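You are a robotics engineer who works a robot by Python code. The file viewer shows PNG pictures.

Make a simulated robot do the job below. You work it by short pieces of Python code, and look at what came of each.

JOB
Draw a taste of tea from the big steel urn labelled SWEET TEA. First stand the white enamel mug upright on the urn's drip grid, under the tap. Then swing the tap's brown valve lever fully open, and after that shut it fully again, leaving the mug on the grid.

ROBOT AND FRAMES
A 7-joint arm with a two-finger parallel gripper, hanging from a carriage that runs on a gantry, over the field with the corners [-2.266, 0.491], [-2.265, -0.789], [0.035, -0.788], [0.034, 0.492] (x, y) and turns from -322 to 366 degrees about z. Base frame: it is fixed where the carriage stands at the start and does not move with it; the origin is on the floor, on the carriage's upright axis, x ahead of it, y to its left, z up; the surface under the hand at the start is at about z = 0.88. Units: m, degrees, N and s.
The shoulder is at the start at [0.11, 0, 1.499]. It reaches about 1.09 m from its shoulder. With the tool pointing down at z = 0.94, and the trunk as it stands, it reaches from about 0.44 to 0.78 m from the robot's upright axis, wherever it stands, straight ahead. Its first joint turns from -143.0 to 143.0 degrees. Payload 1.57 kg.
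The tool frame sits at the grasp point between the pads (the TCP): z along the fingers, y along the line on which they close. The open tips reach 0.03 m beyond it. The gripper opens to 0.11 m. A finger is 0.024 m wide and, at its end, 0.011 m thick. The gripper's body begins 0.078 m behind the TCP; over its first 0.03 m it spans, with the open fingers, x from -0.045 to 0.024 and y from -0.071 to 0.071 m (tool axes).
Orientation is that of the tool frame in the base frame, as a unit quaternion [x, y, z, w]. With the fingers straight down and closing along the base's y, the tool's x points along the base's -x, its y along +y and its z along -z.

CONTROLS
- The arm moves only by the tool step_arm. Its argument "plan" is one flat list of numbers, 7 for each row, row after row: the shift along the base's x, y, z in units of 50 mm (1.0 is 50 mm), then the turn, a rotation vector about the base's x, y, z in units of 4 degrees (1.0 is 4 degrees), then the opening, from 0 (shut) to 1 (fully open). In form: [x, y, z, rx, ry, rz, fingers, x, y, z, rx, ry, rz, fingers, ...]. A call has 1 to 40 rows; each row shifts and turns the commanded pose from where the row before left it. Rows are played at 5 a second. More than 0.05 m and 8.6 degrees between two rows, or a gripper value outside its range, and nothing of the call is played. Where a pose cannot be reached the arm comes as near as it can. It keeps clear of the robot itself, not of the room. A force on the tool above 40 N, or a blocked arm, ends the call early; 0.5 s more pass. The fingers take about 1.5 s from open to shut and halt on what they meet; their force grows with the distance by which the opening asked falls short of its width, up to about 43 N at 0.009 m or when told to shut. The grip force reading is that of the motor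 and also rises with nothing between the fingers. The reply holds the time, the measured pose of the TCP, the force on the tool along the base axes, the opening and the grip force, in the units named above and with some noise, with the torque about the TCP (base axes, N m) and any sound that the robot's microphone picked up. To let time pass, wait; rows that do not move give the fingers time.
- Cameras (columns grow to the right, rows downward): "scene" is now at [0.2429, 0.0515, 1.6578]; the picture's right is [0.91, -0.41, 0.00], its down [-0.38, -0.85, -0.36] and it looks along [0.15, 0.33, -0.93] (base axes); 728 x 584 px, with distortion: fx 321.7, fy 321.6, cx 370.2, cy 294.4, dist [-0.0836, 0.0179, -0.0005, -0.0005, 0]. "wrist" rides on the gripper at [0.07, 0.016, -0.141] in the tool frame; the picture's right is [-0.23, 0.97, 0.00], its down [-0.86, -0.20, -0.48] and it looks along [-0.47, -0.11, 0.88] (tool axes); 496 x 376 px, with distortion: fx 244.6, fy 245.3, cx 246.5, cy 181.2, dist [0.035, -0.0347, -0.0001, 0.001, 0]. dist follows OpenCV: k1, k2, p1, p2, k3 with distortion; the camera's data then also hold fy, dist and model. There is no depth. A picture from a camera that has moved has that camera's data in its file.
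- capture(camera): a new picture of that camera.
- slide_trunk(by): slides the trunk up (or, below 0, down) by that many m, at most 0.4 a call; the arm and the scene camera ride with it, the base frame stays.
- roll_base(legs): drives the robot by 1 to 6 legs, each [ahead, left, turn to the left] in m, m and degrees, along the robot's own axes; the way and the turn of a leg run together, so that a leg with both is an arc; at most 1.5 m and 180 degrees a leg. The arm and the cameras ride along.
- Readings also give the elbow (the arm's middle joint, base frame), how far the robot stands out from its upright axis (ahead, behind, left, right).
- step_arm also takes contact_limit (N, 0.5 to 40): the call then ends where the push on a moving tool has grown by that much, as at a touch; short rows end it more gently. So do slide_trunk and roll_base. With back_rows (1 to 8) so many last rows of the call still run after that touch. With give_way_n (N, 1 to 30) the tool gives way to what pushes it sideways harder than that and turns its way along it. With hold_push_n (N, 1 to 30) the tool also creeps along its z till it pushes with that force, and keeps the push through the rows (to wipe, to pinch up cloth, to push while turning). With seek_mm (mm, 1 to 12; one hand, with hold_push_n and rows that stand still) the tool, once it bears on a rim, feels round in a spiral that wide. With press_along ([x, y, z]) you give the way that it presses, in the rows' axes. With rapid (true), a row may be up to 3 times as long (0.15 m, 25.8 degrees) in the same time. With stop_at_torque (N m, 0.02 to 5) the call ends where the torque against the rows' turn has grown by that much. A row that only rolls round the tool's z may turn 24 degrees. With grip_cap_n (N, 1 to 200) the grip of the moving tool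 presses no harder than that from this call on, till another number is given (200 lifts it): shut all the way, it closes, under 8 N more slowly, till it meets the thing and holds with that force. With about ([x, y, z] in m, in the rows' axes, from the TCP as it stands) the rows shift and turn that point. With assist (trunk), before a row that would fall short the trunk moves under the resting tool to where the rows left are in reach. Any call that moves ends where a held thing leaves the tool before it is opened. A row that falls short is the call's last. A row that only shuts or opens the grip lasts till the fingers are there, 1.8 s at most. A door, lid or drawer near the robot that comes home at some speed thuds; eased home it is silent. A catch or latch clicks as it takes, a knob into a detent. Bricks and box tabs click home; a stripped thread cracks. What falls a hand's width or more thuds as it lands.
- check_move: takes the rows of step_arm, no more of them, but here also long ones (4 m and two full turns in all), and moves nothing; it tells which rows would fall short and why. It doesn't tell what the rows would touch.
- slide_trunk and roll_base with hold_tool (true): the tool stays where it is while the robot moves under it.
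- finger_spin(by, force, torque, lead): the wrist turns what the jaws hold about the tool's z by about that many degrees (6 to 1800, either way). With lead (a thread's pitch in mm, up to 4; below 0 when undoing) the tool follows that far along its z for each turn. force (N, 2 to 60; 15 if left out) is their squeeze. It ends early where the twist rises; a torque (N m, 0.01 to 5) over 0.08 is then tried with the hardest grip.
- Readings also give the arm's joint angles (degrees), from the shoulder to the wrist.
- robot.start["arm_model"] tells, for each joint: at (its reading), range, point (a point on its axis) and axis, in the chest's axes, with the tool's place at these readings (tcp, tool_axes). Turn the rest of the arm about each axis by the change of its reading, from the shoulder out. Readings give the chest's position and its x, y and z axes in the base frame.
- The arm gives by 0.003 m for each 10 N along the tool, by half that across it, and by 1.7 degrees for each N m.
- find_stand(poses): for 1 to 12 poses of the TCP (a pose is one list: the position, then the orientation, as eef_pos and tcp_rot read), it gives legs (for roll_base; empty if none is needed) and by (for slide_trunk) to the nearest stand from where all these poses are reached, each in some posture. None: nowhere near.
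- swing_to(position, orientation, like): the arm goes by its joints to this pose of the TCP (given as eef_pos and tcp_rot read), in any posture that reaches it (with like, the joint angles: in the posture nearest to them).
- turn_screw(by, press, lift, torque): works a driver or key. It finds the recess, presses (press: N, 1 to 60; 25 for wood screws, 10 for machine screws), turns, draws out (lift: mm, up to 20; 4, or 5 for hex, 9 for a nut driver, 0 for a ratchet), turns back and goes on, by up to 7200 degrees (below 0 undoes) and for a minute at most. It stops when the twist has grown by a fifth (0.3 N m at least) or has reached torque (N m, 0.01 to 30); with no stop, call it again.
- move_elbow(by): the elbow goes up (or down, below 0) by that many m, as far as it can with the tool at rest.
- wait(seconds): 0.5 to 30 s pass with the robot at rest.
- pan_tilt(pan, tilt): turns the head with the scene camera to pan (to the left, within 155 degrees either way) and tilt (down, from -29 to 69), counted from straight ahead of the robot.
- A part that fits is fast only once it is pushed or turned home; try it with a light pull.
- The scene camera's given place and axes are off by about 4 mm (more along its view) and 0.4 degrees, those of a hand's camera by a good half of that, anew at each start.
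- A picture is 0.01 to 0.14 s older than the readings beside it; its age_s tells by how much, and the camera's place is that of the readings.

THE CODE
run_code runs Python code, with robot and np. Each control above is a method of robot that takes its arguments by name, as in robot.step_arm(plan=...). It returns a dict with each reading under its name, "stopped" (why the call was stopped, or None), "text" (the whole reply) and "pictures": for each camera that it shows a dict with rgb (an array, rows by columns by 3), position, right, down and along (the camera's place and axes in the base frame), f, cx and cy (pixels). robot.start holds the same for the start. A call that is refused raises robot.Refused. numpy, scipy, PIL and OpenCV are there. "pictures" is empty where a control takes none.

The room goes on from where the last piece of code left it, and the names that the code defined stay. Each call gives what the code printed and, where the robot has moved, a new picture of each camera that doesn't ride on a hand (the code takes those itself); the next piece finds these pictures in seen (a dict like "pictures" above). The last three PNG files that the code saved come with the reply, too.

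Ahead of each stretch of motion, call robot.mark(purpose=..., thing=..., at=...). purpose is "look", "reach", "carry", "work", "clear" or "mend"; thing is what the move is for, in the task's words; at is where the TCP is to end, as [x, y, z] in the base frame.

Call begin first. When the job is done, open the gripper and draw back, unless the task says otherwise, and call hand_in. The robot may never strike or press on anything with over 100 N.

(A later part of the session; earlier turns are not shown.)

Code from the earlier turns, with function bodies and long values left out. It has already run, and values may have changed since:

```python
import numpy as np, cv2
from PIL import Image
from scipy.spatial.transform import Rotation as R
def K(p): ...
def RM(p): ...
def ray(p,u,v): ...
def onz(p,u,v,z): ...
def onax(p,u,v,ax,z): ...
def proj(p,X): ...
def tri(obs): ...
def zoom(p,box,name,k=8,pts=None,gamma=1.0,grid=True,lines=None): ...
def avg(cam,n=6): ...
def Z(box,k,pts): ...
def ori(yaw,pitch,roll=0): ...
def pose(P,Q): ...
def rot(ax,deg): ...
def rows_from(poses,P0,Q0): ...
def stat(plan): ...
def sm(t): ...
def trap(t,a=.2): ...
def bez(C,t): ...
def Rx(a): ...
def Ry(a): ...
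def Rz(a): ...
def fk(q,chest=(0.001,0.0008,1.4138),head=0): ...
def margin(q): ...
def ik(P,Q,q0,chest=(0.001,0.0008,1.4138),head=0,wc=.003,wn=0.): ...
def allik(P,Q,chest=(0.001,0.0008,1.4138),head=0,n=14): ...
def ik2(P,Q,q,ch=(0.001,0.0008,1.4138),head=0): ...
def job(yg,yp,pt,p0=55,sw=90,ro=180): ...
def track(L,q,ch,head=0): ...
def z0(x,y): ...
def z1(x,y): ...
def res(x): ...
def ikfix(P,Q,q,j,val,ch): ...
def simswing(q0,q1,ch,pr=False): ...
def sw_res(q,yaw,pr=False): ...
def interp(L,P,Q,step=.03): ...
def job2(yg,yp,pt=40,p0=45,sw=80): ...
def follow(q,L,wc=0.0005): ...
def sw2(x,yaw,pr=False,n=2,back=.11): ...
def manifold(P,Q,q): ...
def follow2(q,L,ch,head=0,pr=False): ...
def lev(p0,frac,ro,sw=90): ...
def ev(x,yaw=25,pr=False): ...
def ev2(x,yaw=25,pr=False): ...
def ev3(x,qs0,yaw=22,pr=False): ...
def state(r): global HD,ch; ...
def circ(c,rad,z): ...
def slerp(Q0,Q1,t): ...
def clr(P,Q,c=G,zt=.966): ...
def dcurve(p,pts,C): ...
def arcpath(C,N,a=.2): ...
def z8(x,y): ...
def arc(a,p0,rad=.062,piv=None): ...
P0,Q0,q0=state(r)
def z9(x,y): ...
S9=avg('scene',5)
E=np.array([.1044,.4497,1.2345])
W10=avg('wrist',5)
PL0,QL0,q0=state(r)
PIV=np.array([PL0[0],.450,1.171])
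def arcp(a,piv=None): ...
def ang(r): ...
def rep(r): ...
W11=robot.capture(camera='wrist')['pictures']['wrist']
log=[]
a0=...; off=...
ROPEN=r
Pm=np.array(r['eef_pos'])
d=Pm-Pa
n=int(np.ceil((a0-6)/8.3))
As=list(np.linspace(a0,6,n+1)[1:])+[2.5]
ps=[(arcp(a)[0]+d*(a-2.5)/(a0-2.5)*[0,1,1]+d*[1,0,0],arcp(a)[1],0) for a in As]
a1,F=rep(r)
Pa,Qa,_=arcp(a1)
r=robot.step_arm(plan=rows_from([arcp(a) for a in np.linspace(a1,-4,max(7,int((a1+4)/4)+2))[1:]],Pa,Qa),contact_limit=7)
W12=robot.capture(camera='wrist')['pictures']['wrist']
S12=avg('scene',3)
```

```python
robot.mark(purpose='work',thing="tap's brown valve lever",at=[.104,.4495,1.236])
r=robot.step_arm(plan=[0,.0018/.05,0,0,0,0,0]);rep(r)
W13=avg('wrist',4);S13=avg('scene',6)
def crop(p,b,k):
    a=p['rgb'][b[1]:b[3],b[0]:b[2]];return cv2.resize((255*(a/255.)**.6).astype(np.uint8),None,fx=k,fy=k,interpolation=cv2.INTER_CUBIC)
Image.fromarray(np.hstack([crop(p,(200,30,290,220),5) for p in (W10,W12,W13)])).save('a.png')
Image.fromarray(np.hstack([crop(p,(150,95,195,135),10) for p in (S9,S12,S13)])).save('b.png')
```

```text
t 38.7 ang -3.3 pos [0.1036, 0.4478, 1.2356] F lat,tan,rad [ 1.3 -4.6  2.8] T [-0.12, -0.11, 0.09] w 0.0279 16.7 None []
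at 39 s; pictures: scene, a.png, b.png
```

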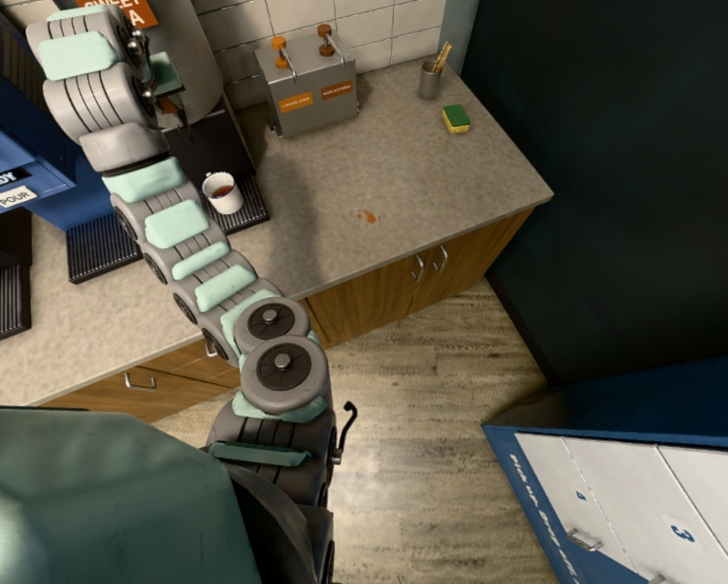

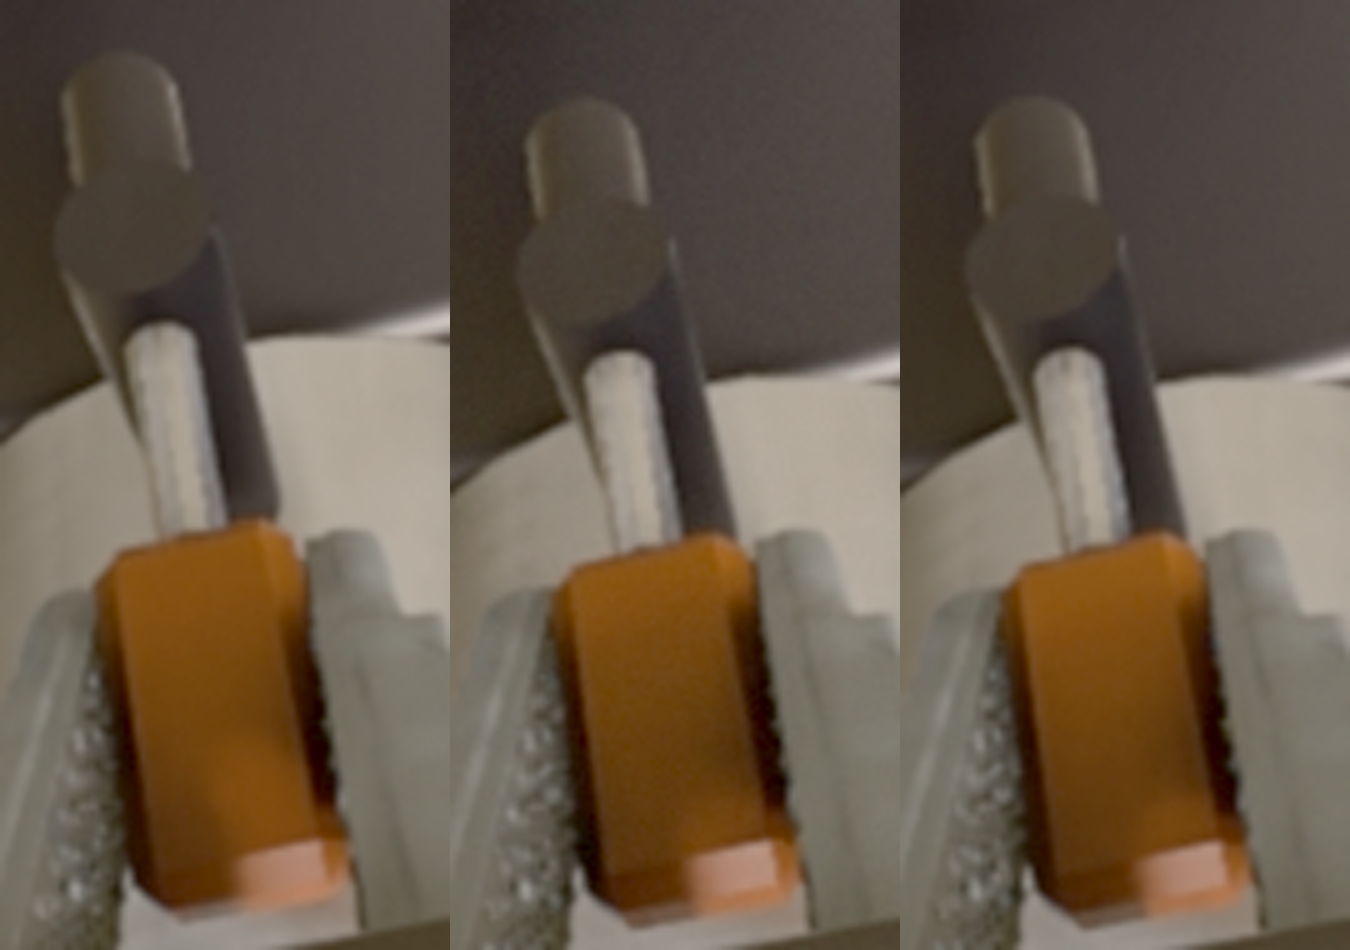

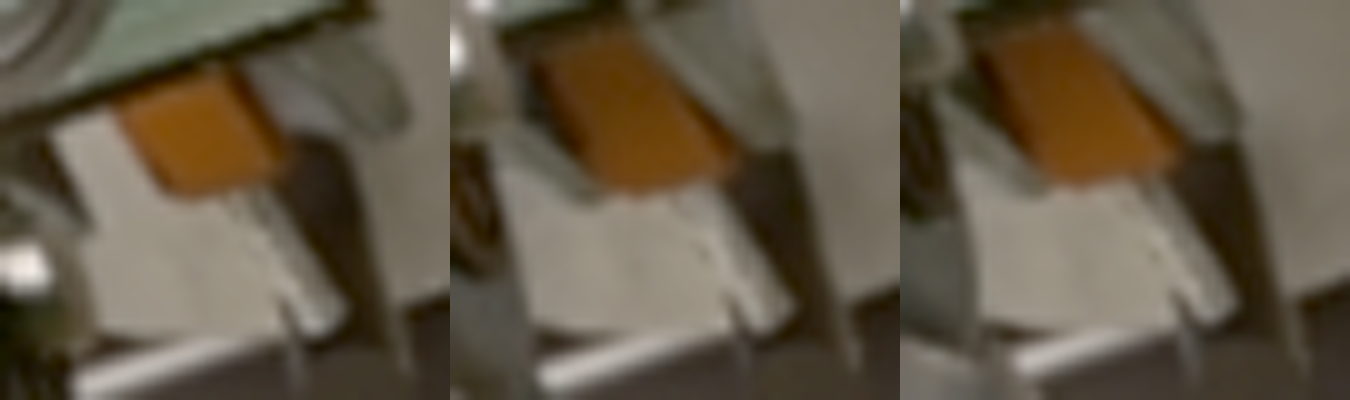

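```python
P0,Q0,q0=state(r);E=np.array([.104,.325,1.245]);Qe=ori(90,36,180);N=8
ps=[(P0,Q0,.55)]+[(P0+(E-P0)*trap(i/N,.3),slerp(Q0,Qe,trap(i/N,.3)),float(min(1,.55+.1*i))) for i in range(1,N+1)]
pl=rows_from(ps,P0,Q0);c=robot.check_move(plan=pl)['text'];print(stat(pl),c)
if c.startswith('every'):
    robot.mark(purpose='clear',thing="tap's brown valve lever",at=E.tolist())
    r=robot.step_arm(plan=pl);print(r['text'])
    W14=avg('wrist',4);Image.fromarray(W14['rgb'][::-1,::-1]).resize((992,752),Image.LANCZOS).save('w.png')
    outline=[onax(*z9(*a),1,.447) for a in ((298,798),(342,1153),(602,1110),(528,750),(298,798))]
    zoom(W14,(200,100,300,230),'a.png',7,gamma=.6,lines=[proj(W14,outline)])
    S14=avg('scene',4);zoom(S14,(140,70,290,250),'b.png',6,gamma=.7)
```

```text
(9, np.float64(0.021992838583948036), np.float64(2.8164258760780023)) every row is in reach
t: 41.8
eef_pos: [0.104, 0.3264, 1.2413]
tcp_rot: [-0.63, 0.631, 0.322, 0.32]
force: [-0.1, -0.1, 0.3]
wrist_torque: [-0.01, -0.02, -0.01]
width: 0.1098
grip_force: 0.1
joint angles: [-91.4, 14.8, -28.6, 34.5, -61.1, -35.2, -39.7]
elbow: [-0.0341, 0.0053, 1.2695]
joints allow a turn about the tool's z of: [210.0, -140.0]
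trunk travel left (down, up): [-0.351, 0.244]
robot x, y, heading: [-0.0037, -0.2907, 0.1]
stands out: [0.338, 0.14, 0.645, 0.1]
chest position: [0.0006, -0.2888, 1.4127]
chest axes: [[1.0, 0.0077, 0.0], [-0.0077, 1.0, -0.0001], [0.0, 0.0001, 1.0]]
head pan, tilt: [66.1, 68.8]
at 42 s; pictures: scene, w.png, a.png, b.png
```

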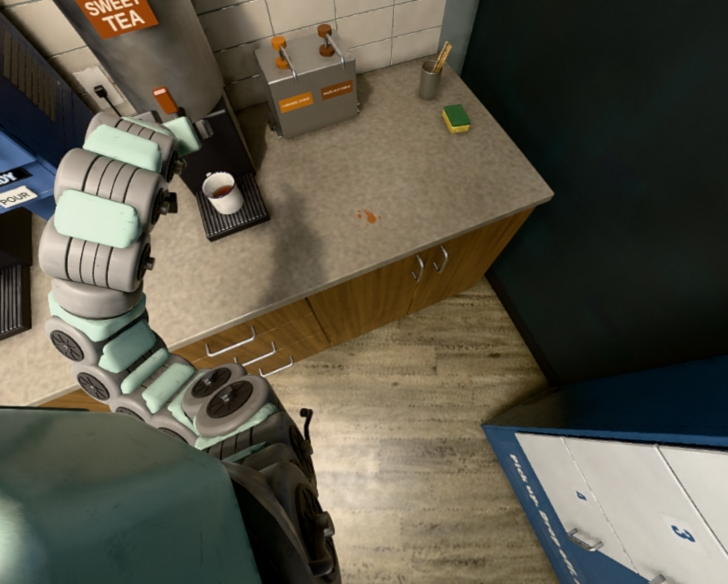

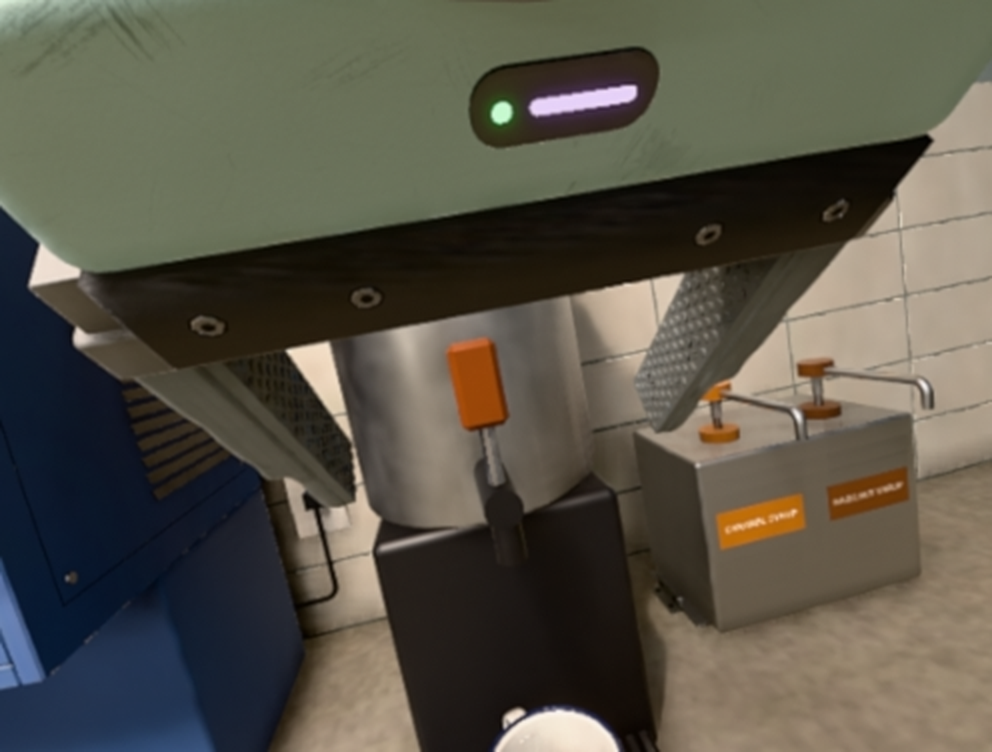

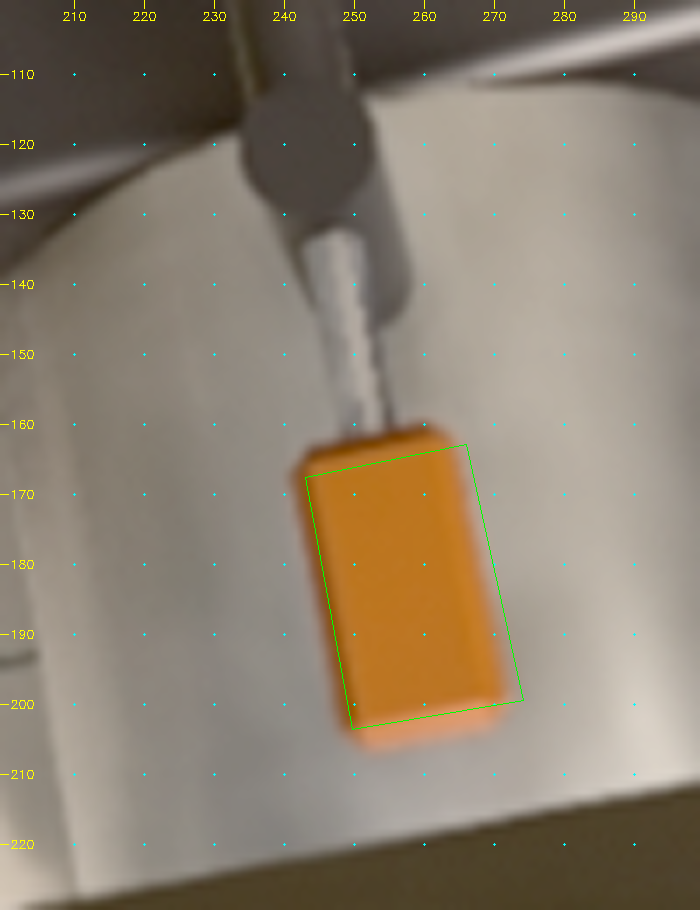

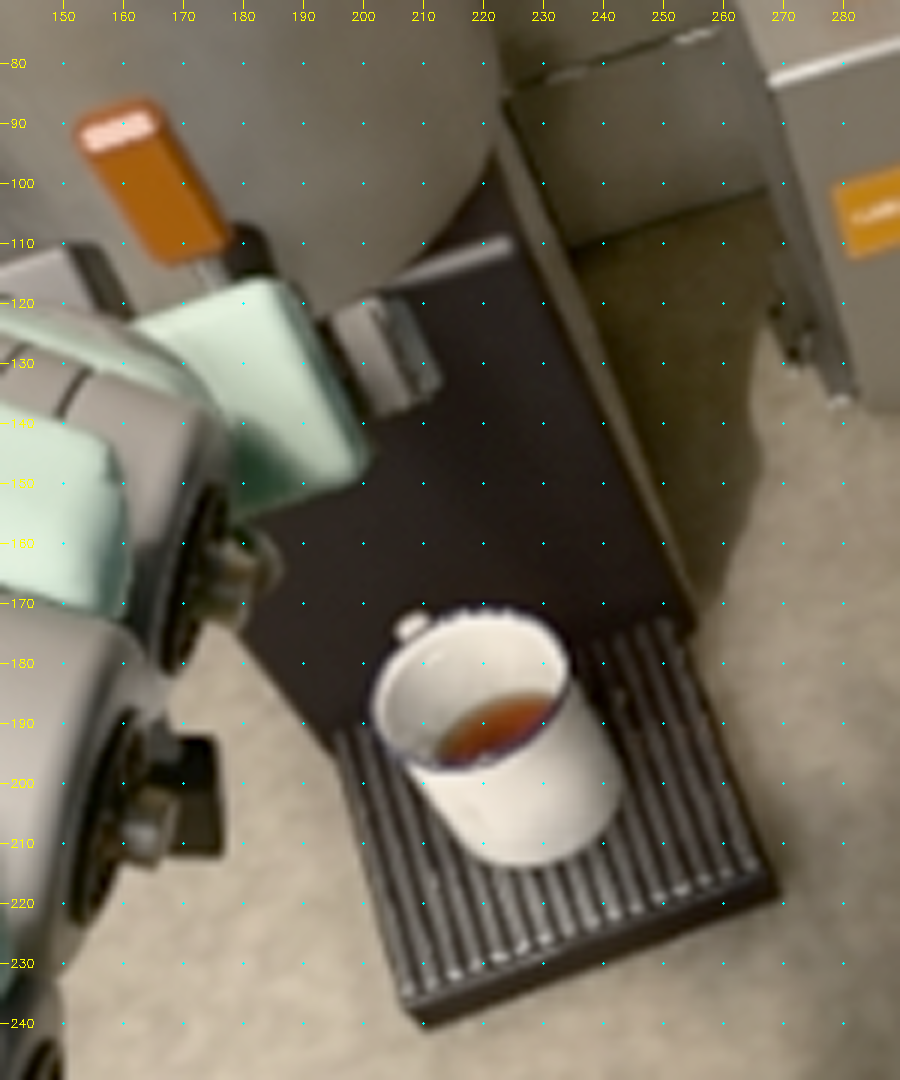

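Request:
hand_in()

```text
Handed in.
```

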